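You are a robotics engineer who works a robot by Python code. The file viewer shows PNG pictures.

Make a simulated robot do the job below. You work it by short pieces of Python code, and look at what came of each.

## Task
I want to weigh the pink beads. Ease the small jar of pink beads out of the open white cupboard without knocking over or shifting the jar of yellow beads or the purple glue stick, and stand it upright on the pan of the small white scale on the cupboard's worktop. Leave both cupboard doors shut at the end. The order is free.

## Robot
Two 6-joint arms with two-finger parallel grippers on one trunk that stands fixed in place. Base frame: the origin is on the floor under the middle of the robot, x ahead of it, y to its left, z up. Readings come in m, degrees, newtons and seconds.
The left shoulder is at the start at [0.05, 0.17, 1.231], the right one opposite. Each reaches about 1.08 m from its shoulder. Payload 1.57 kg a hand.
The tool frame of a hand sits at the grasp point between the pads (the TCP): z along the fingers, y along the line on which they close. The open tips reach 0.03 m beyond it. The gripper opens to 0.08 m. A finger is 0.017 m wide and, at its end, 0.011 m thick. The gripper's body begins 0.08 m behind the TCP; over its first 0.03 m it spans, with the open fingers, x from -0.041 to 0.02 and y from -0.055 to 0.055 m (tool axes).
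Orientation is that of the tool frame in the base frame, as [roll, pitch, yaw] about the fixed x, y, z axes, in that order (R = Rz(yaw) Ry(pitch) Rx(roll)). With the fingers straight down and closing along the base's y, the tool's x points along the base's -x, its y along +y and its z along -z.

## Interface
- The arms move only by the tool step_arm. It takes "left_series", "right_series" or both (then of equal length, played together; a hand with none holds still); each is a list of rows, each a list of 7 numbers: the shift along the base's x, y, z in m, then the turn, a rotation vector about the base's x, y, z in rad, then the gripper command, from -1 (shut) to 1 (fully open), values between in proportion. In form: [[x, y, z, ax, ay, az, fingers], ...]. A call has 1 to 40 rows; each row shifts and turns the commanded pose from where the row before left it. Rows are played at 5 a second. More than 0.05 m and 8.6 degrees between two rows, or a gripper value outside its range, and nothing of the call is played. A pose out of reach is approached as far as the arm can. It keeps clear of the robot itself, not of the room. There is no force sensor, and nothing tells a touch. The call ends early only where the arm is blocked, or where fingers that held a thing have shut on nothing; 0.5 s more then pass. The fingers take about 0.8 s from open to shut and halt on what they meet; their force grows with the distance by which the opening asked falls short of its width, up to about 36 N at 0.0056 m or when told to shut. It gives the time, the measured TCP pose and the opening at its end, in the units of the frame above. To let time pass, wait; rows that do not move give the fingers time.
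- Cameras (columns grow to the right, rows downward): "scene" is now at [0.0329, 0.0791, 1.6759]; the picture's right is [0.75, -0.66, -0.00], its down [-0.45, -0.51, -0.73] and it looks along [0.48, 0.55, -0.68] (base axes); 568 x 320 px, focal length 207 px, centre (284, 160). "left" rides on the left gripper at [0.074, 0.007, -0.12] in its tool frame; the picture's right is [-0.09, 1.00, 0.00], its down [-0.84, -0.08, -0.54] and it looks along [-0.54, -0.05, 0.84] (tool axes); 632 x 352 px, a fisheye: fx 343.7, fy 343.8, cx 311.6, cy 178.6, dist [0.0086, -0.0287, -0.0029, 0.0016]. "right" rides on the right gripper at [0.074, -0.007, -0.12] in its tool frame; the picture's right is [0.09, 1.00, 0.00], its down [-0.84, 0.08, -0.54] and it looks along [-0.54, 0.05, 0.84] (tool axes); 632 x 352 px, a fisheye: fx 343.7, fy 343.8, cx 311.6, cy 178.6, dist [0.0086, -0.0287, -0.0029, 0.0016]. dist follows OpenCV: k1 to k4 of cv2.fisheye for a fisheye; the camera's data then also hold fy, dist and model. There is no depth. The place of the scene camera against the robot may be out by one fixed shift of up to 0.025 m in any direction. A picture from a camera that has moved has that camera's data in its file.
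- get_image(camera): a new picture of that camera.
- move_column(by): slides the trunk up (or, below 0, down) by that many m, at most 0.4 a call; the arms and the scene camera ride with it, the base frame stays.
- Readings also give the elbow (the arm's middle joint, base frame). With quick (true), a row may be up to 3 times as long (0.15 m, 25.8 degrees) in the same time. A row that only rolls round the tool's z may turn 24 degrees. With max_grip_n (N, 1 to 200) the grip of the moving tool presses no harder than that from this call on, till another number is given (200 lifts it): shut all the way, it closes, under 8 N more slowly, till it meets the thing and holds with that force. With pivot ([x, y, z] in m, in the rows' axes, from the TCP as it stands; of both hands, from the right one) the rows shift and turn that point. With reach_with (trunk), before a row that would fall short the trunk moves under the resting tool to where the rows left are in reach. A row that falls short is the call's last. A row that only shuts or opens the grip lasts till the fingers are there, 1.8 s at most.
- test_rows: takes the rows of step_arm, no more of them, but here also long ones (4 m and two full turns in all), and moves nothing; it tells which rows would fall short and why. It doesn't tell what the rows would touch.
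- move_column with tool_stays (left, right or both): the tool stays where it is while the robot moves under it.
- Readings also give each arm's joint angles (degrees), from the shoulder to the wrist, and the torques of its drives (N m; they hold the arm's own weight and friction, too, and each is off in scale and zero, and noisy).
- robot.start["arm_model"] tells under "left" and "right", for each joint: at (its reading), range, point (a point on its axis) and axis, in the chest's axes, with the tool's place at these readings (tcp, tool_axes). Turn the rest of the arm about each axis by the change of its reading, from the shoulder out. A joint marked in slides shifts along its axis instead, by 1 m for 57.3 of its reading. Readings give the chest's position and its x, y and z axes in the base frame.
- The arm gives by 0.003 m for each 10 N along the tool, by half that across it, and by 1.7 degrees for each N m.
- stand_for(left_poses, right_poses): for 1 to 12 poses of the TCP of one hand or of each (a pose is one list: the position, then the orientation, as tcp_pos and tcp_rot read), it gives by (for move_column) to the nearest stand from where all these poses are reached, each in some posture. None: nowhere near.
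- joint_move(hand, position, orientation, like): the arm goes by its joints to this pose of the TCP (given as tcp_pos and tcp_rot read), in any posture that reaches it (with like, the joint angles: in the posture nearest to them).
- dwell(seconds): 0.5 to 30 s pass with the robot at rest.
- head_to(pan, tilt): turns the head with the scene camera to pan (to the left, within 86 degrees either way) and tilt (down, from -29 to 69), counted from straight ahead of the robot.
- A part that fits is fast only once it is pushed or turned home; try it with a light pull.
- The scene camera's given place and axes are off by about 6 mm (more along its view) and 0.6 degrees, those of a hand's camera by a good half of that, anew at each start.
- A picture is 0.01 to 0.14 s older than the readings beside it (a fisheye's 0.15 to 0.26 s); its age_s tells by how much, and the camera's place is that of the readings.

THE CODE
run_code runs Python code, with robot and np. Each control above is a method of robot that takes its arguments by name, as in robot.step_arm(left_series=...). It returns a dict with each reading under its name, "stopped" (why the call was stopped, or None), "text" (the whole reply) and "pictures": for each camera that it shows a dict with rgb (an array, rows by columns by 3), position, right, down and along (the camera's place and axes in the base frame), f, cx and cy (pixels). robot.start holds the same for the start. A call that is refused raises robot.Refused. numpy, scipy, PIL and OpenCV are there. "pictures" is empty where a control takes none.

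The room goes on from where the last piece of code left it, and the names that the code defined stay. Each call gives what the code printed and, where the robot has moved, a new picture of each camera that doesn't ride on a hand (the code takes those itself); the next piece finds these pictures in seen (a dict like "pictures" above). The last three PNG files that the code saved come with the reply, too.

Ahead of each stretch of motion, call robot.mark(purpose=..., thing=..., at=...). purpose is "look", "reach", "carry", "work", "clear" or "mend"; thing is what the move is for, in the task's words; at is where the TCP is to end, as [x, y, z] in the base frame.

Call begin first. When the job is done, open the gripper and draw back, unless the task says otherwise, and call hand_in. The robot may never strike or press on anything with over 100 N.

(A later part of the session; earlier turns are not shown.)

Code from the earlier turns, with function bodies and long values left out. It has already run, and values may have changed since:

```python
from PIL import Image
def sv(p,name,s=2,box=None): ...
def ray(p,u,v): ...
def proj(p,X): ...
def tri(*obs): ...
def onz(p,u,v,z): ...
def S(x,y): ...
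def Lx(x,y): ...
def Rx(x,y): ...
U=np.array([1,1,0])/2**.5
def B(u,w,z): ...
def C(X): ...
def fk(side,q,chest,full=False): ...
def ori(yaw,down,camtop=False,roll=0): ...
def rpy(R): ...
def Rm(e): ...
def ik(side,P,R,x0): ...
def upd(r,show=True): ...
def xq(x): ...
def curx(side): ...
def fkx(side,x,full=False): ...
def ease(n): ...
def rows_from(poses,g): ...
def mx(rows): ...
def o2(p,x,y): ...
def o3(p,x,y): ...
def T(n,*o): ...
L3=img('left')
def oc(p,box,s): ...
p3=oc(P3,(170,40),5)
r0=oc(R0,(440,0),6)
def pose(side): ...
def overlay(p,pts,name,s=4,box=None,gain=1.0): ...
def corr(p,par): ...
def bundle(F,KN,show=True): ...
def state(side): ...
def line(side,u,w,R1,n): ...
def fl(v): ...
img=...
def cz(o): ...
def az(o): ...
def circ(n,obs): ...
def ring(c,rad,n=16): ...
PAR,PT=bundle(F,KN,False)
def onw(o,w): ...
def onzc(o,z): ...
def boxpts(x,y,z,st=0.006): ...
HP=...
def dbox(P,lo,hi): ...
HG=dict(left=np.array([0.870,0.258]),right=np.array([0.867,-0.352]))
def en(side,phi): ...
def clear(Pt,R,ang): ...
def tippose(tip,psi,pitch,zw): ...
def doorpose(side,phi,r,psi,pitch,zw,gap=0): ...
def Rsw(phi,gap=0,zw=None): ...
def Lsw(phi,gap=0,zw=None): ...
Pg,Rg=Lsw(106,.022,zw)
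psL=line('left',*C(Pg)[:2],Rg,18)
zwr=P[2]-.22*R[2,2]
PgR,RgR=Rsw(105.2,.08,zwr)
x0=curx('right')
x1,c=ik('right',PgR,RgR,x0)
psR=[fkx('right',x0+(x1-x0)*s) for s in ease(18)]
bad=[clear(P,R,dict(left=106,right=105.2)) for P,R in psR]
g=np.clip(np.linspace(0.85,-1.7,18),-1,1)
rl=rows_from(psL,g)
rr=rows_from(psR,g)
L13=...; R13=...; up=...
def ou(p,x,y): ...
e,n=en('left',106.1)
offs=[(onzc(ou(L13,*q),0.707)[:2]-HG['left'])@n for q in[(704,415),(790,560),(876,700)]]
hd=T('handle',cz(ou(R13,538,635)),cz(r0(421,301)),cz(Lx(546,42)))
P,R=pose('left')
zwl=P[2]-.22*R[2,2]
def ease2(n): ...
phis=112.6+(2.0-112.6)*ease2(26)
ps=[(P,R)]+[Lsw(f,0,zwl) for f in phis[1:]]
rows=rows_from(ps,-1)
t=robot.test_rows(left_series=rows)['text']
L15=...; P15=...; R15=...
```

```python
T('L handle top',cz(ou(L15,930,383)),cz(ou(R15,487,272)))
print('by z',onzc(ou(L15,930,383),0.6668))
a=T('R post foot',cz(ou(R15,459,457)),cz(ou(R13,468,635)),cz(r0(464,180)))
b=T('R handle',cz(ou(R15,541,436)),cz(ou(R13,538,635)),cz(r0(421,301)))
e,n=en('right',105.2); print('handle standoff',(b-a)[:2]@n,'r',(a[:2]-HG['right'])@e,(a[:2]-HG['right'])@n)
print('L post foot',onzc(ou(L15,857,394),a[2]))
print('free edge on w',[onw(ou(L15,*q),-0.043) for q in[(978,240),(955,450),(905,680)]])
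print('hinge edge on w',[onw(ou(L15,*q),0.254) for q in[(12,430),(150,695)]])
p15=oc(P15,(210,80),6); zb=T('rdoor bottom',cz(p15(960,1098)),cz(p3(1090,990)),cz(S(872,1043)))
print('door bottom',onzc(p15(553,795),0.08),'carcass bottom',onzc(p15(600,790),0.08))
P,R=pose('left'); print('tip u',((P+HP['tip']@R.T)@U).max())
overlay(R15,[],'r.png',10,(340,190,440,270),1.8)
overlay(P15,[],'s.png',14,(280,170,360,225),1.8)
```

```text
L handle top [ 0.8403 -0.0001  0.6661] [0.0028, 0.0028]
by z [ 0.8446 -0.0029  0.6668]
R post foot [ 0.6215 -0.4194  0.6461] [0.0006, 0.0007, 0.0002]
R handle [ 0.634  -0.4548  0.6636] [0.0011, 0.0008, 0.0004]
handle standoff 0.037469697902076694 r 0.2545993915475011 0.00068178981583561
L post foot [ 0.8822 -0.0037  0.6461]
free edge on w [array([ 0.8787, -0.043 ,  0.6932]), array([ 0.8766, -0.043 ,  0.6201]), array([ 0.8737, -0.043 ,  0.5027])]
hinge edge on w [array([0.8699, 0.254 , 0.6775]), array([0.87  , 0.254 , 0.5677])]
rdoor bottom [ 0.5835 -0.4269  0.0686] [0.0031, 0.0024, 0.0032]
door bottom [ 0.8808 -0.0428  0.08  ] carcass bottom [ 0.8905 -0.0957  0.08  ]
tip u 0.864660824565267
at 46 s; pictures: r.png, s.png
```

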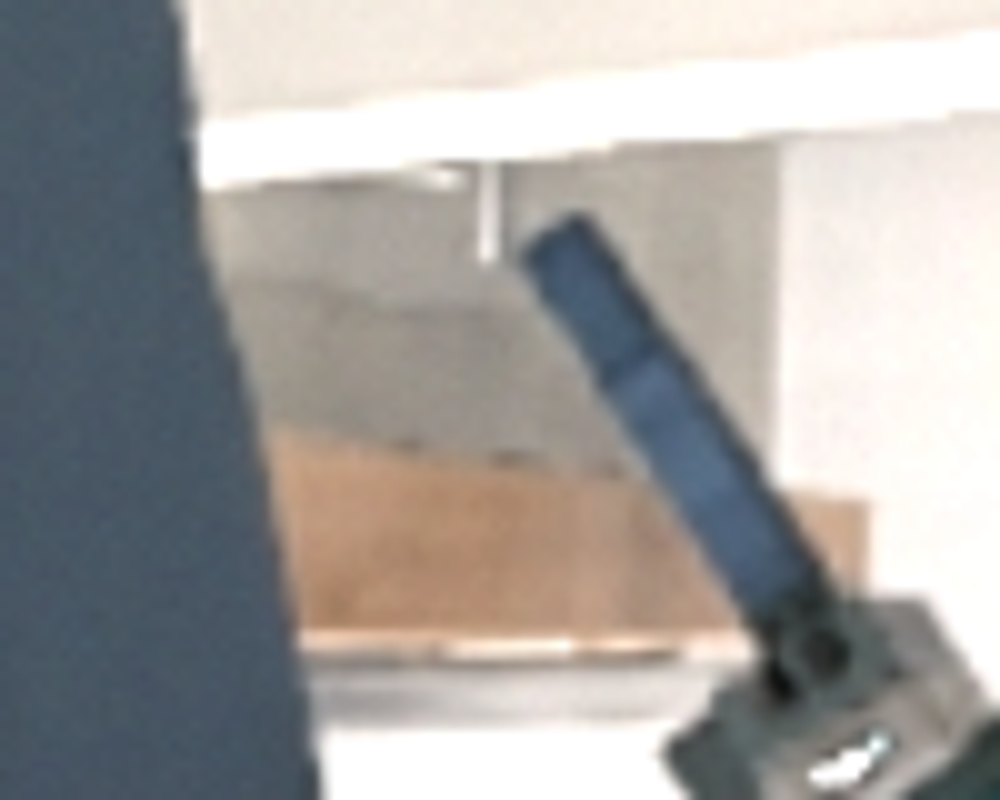

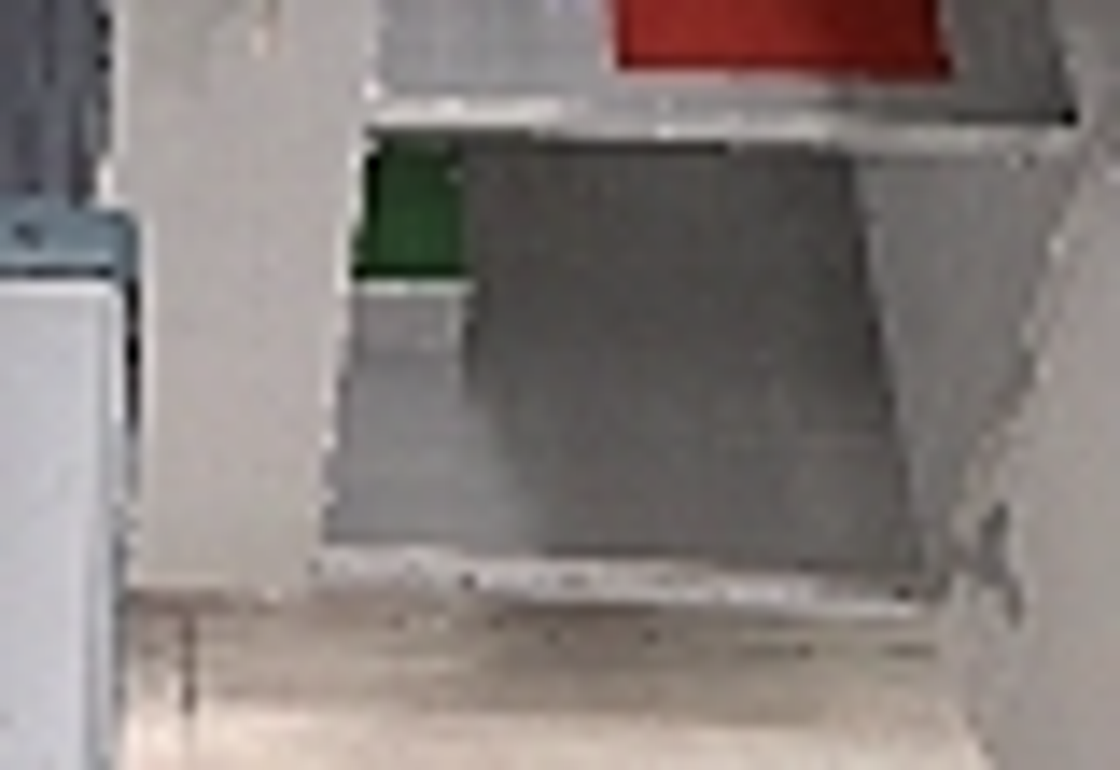

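```python
ps=line('left',0.70,0.13,pose('left')[1],6); rl=rows_from(ps,np.linspace(-1,1,6)); 
t1=robot.test_rows(left_series=rl)['text']; print(t1,mx(rl))
if t1.startswith('every'):
    robot.mark(purpose='clear',thing='left cupboard door',at=fl(ps[-1][0]))
    r=upd(robot.step_arm(left_series=rl))
    L16=img('left')
    P,R=pose('right'); zwr=P[2]-.22*R[2,2]
    def Rpath(f): return Rsw(105.2,np.radians(f-105.2)*0.272,zwr) if f>105.2 else Rsw(f,0,zwr)
    f0=105.2+np.degrees(.08/.272); phis=f0+(1.0-f0)*ease2(30)
    ps=[(P,R)]+[Rpath(f) for f in phis[1:]]; rr=rows_from(ps,-1); print(mx(rr),rr[0],clear(*ps[-1],dict(right=0)))
    t=robot.test_rows(right_series=rr)['text']; print(t)
    if t.startswith('every'):
        robot.mark(purpose='work',thing='right cupboard door',at=fl(ps[-1][0]))
        r=upd(robot.step_arm(right_series=rr))
        L17=img('left'); R17=img('right'); P17=img('scene'); up(L17,'l.png'); up(R17,'r.png'); sv(P17,'s.png',6,(210,80,440,270))
```

```text
every row is in reach (np.float64(0.032273473595650214), np.float64(0.0))
stopped: None t 47.4 chest [0.0003, 0.0002, 0.8634]
  left uwz [0.699  0.1289 0.6836] rot [179.8, 35.4, -143.6] open 0.0799 q [53.5, 0.0, 0.3, 1.0, 11.7, -56.3, -20.8] tq [-0.55, 0.0, 0.04, 0.1, 0.07, 0.42, 0.06]
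  right uwz [ 0.6128 -0.5288  0.7072] rot [179.7, 45.2, -87.4] open 0.0002 q [-5.5, 0.0, 9.3, 11.8, 45.3, -88.2, -88.0] tq [0.0, 0.0, -0.26, -0.14, 0.63, 0.04, 0.0]
(np.float64(0.02454270831325365), np.float64(2.9719339777092406)) [-0.005071570924478408, 0.005149659900389632, 0.0007958846382216667, 0.005267556479089947, -0.0034344895438466615, 0.00022124669450441993, -1.0] {'tip-top': 22, 'tip-doorr': 3, 'fing-top': 11, 'fing-doorr': 19, 'fing-hdlr': 30, 'body-top': 30}
every row is in reach
stopped: None t 54.1 chest [0.0003, 0.0011, 0.8613]
  left uwz [0.7007 0.1281 0.6811] rot [179.8, 35.5, -143.6] open 0.0799 q [53.5, 0.0, 0.3, 0.9, 11.7, -56.1, -20.7] tq [-0.01, 0.0, -0.35, 0.01, 0.14, 0.52, 0.02]
  right uwz [ 0.8394 -0.1493  0.6838] rot [-179.9, 36.5, -126.2] open 0.0002 q [-44.0, 0.0, 10.2, 12.3, 7.1, -54.0, -12.0] tq [0.2, 0.0, -0.22, -0.25, 0.1, 0.56, -0.02]
at 54 s; pictures: scene, l.png, r.png, s.png
```

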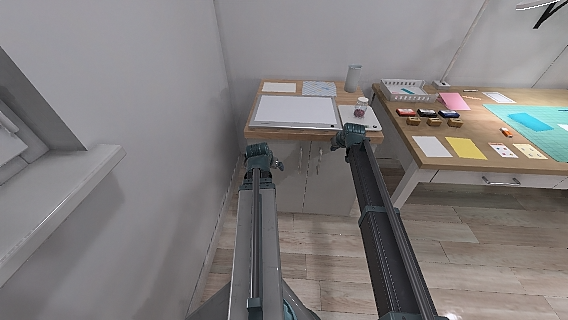

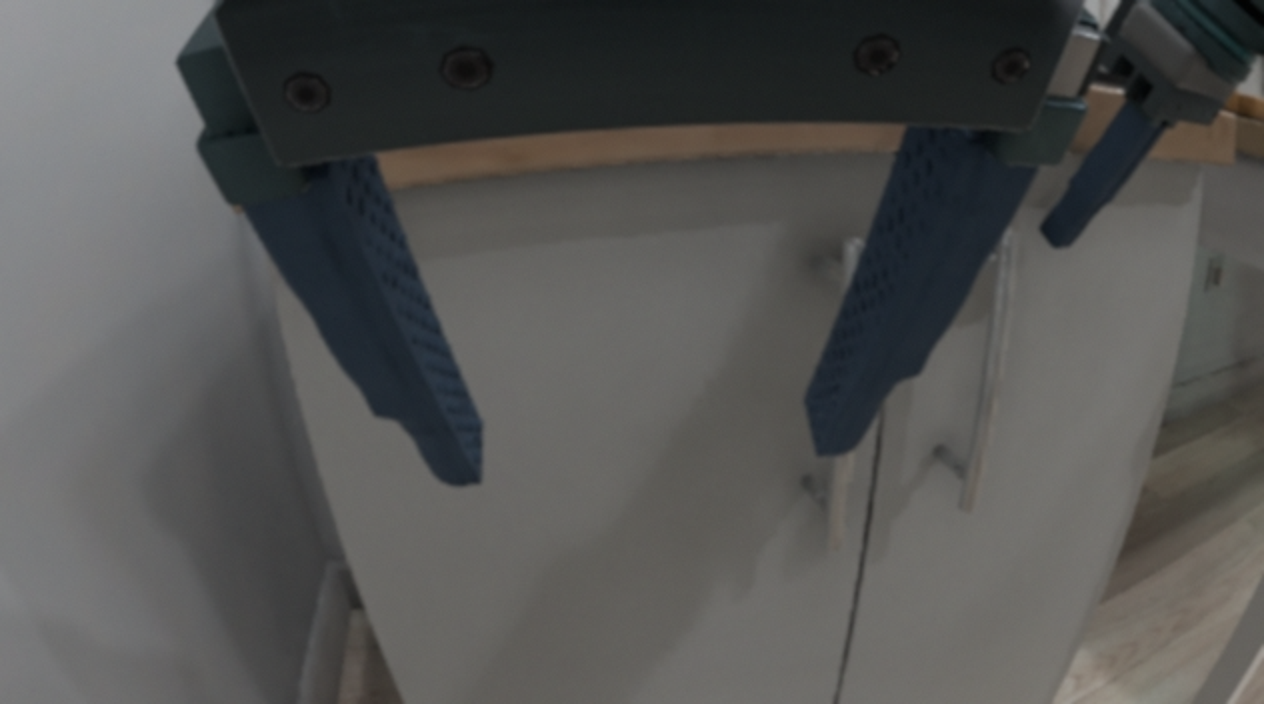

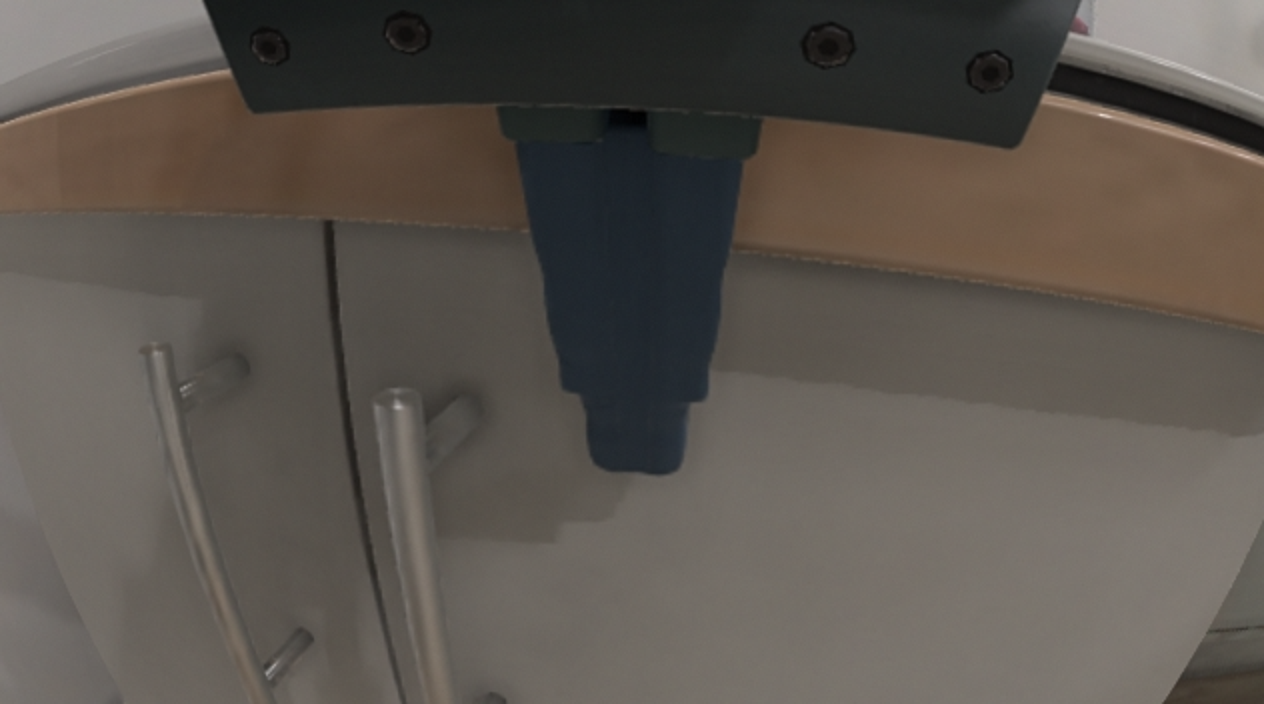

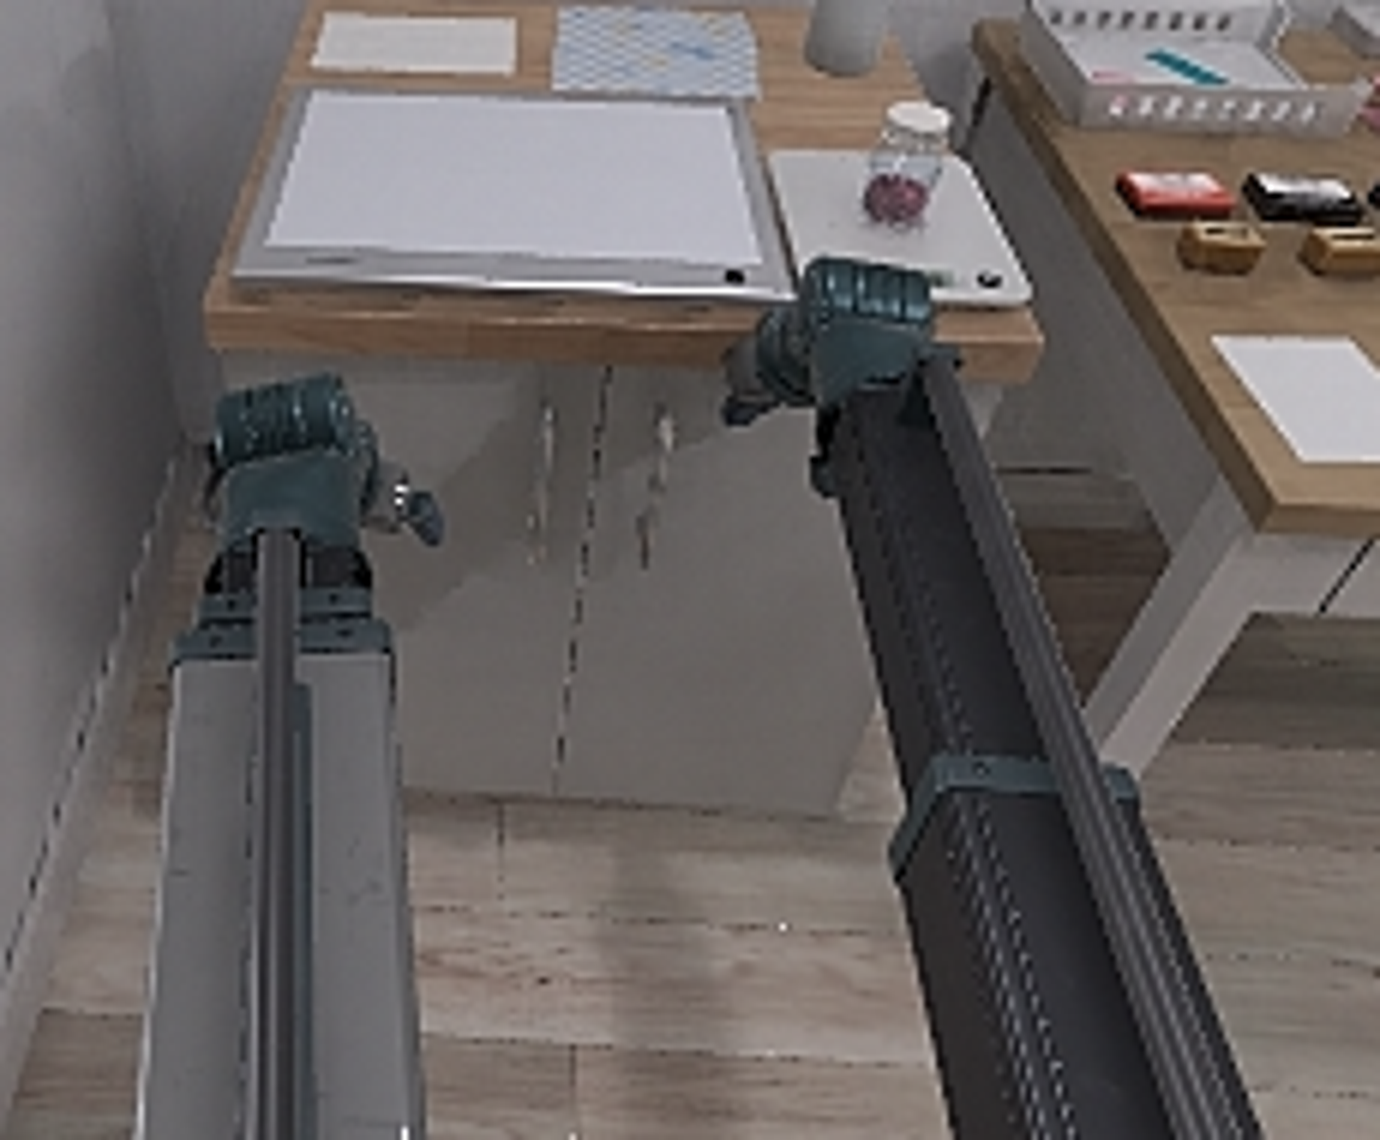

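```python
T('L handle',cz(ou(L17,854,241)),cz(ou(R17,156,348))); T('R handle',cz(ou(L17,1007,234)),cz(ou(R17,397,399)))
ps=line('right',0.68,-0.19,pose('right')[1],7); rr=rows_from(ps,[-1,-1,-1,-0.3,0.4,1,1])
robot.mark(purpose='clear',thing='right cupboard door',at=fl(ps[-1][0]))
r=upd(robot.step_arm(right_series=rr))
L18=img('left'); R18=img('right'); P18=img('scene'); up(L18,'l.png'); up(R18,'r.png'); sv(P18,'s.png',6,(210,55,440,245))
```

```text
L handle [0.8372 0.0029 0.6685] [0.0009, 0.0009]
R handle [ 0.8375 -0.0901  0.6667] [0.0001, 0.0001]
stopped: None t 55.9 chest [0.0002, 0.0009, 0.8613]
  left uwz [0.7007 0.1283 0.6813] rot [179.8, 35.5, -143.6] open 0.0799 q [53.5, 0.0, 0.3, 1.0, 11.7, -56.2, -20.8] tq [0.0, -0.01, -0.14, 0.13, 0.11, 0.5, 0.02]
  right uwz [ 0.6797 -0.1913  0.6831] rot [179.9, 36.5, -126.1] open 0.0799 q [-40.1, 0.0, 5.8, 7.8, 9.9, -54.7, -16.8] tq [-0.39, 0.0, -0.6, -0.55, 0.03, 0.45, 0.04]
at 56 s; pictures: scene, l.png, r.png, s.png
```

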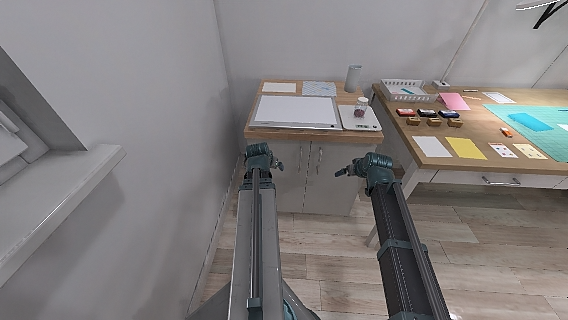

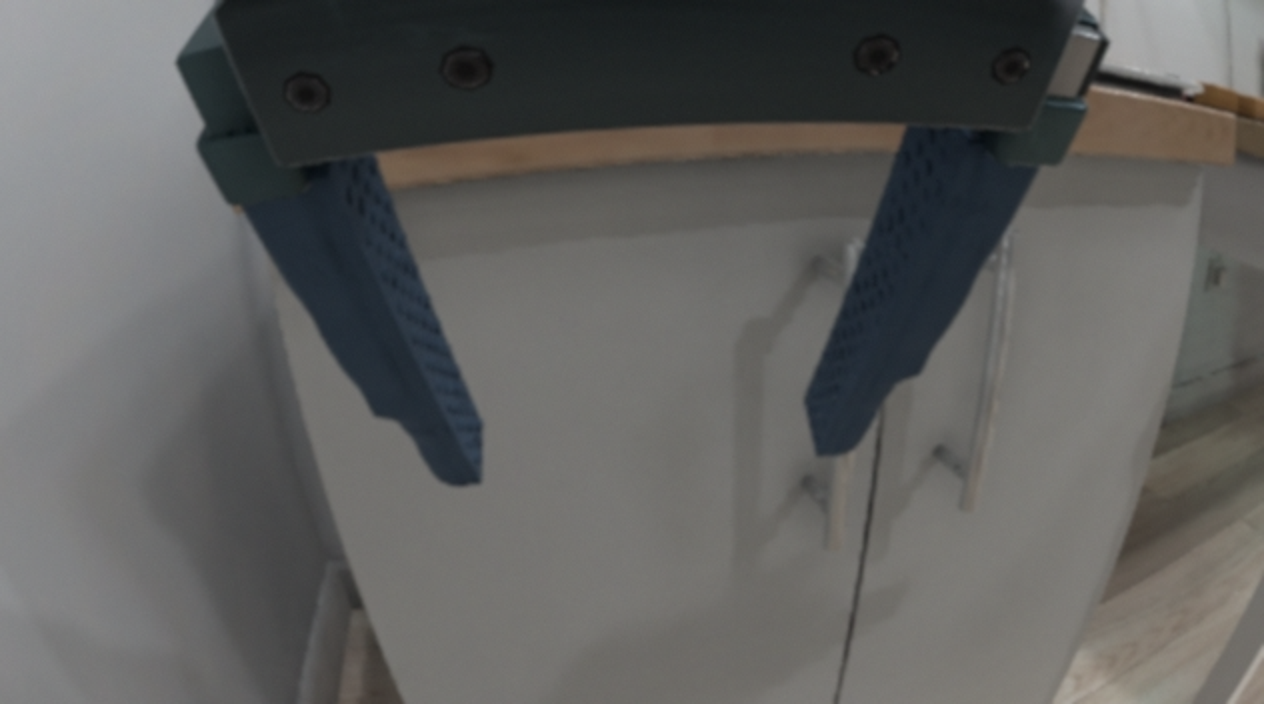

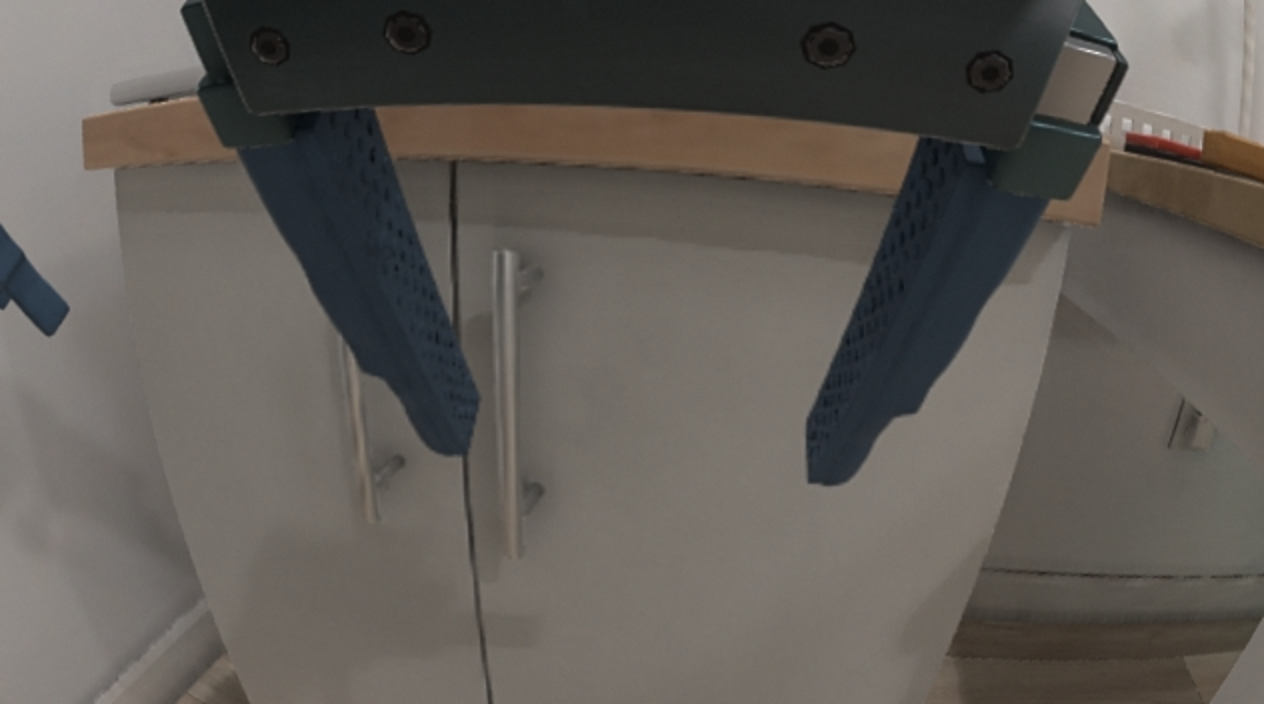

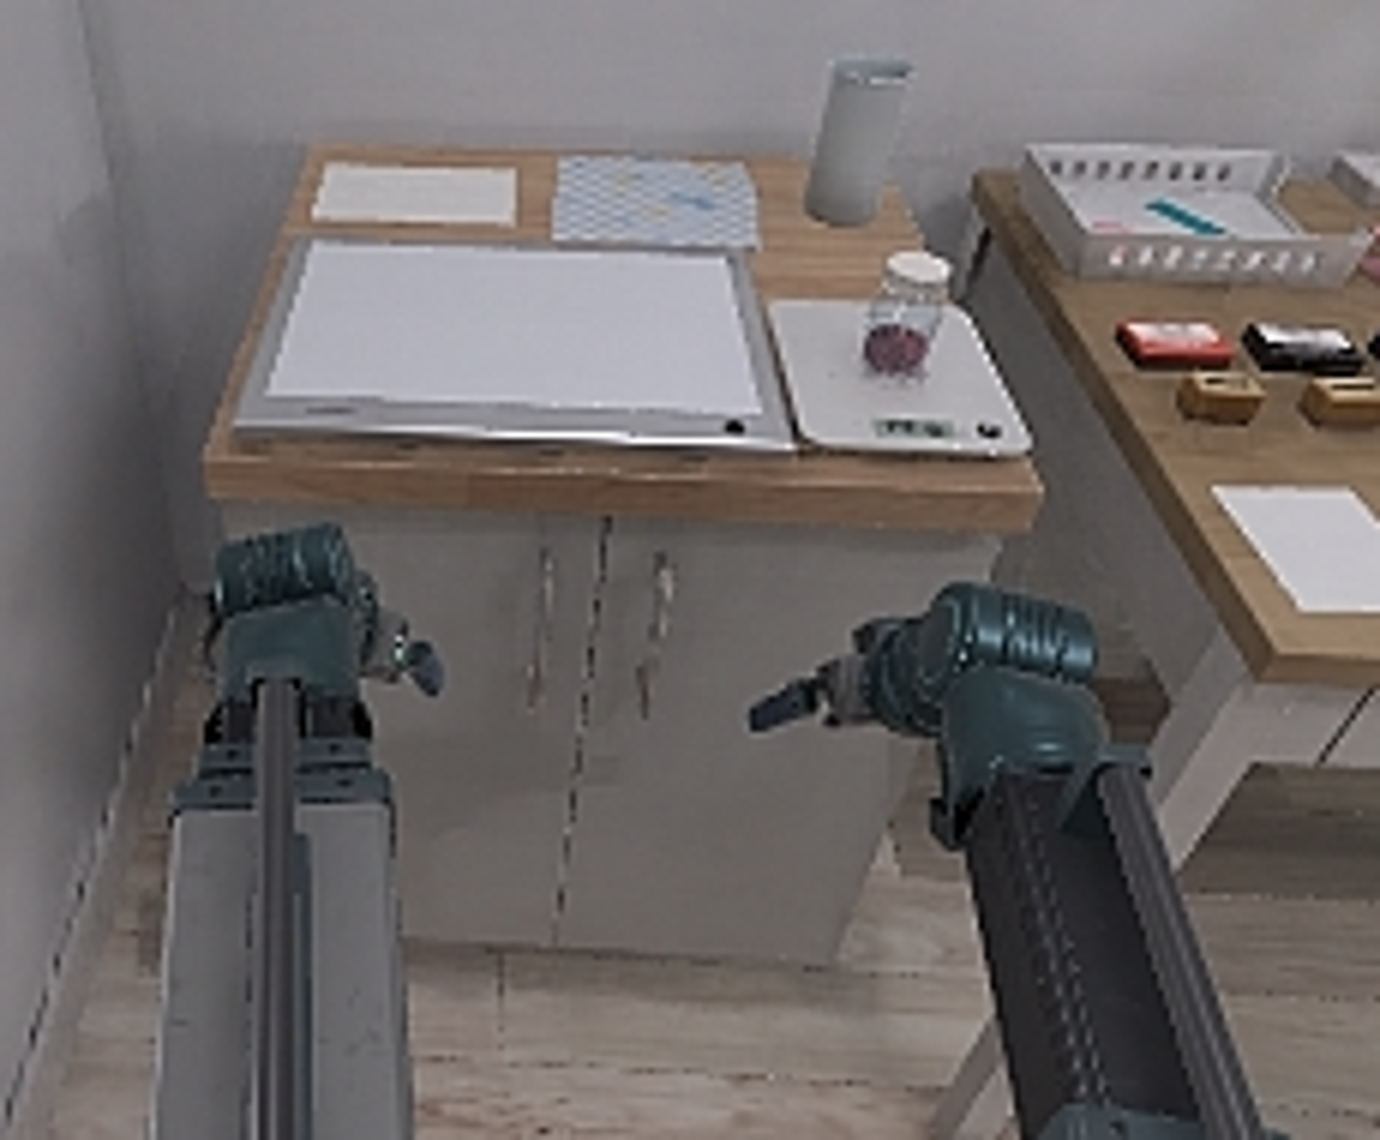

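Request:
hand_in()

```text
Handed in.
```

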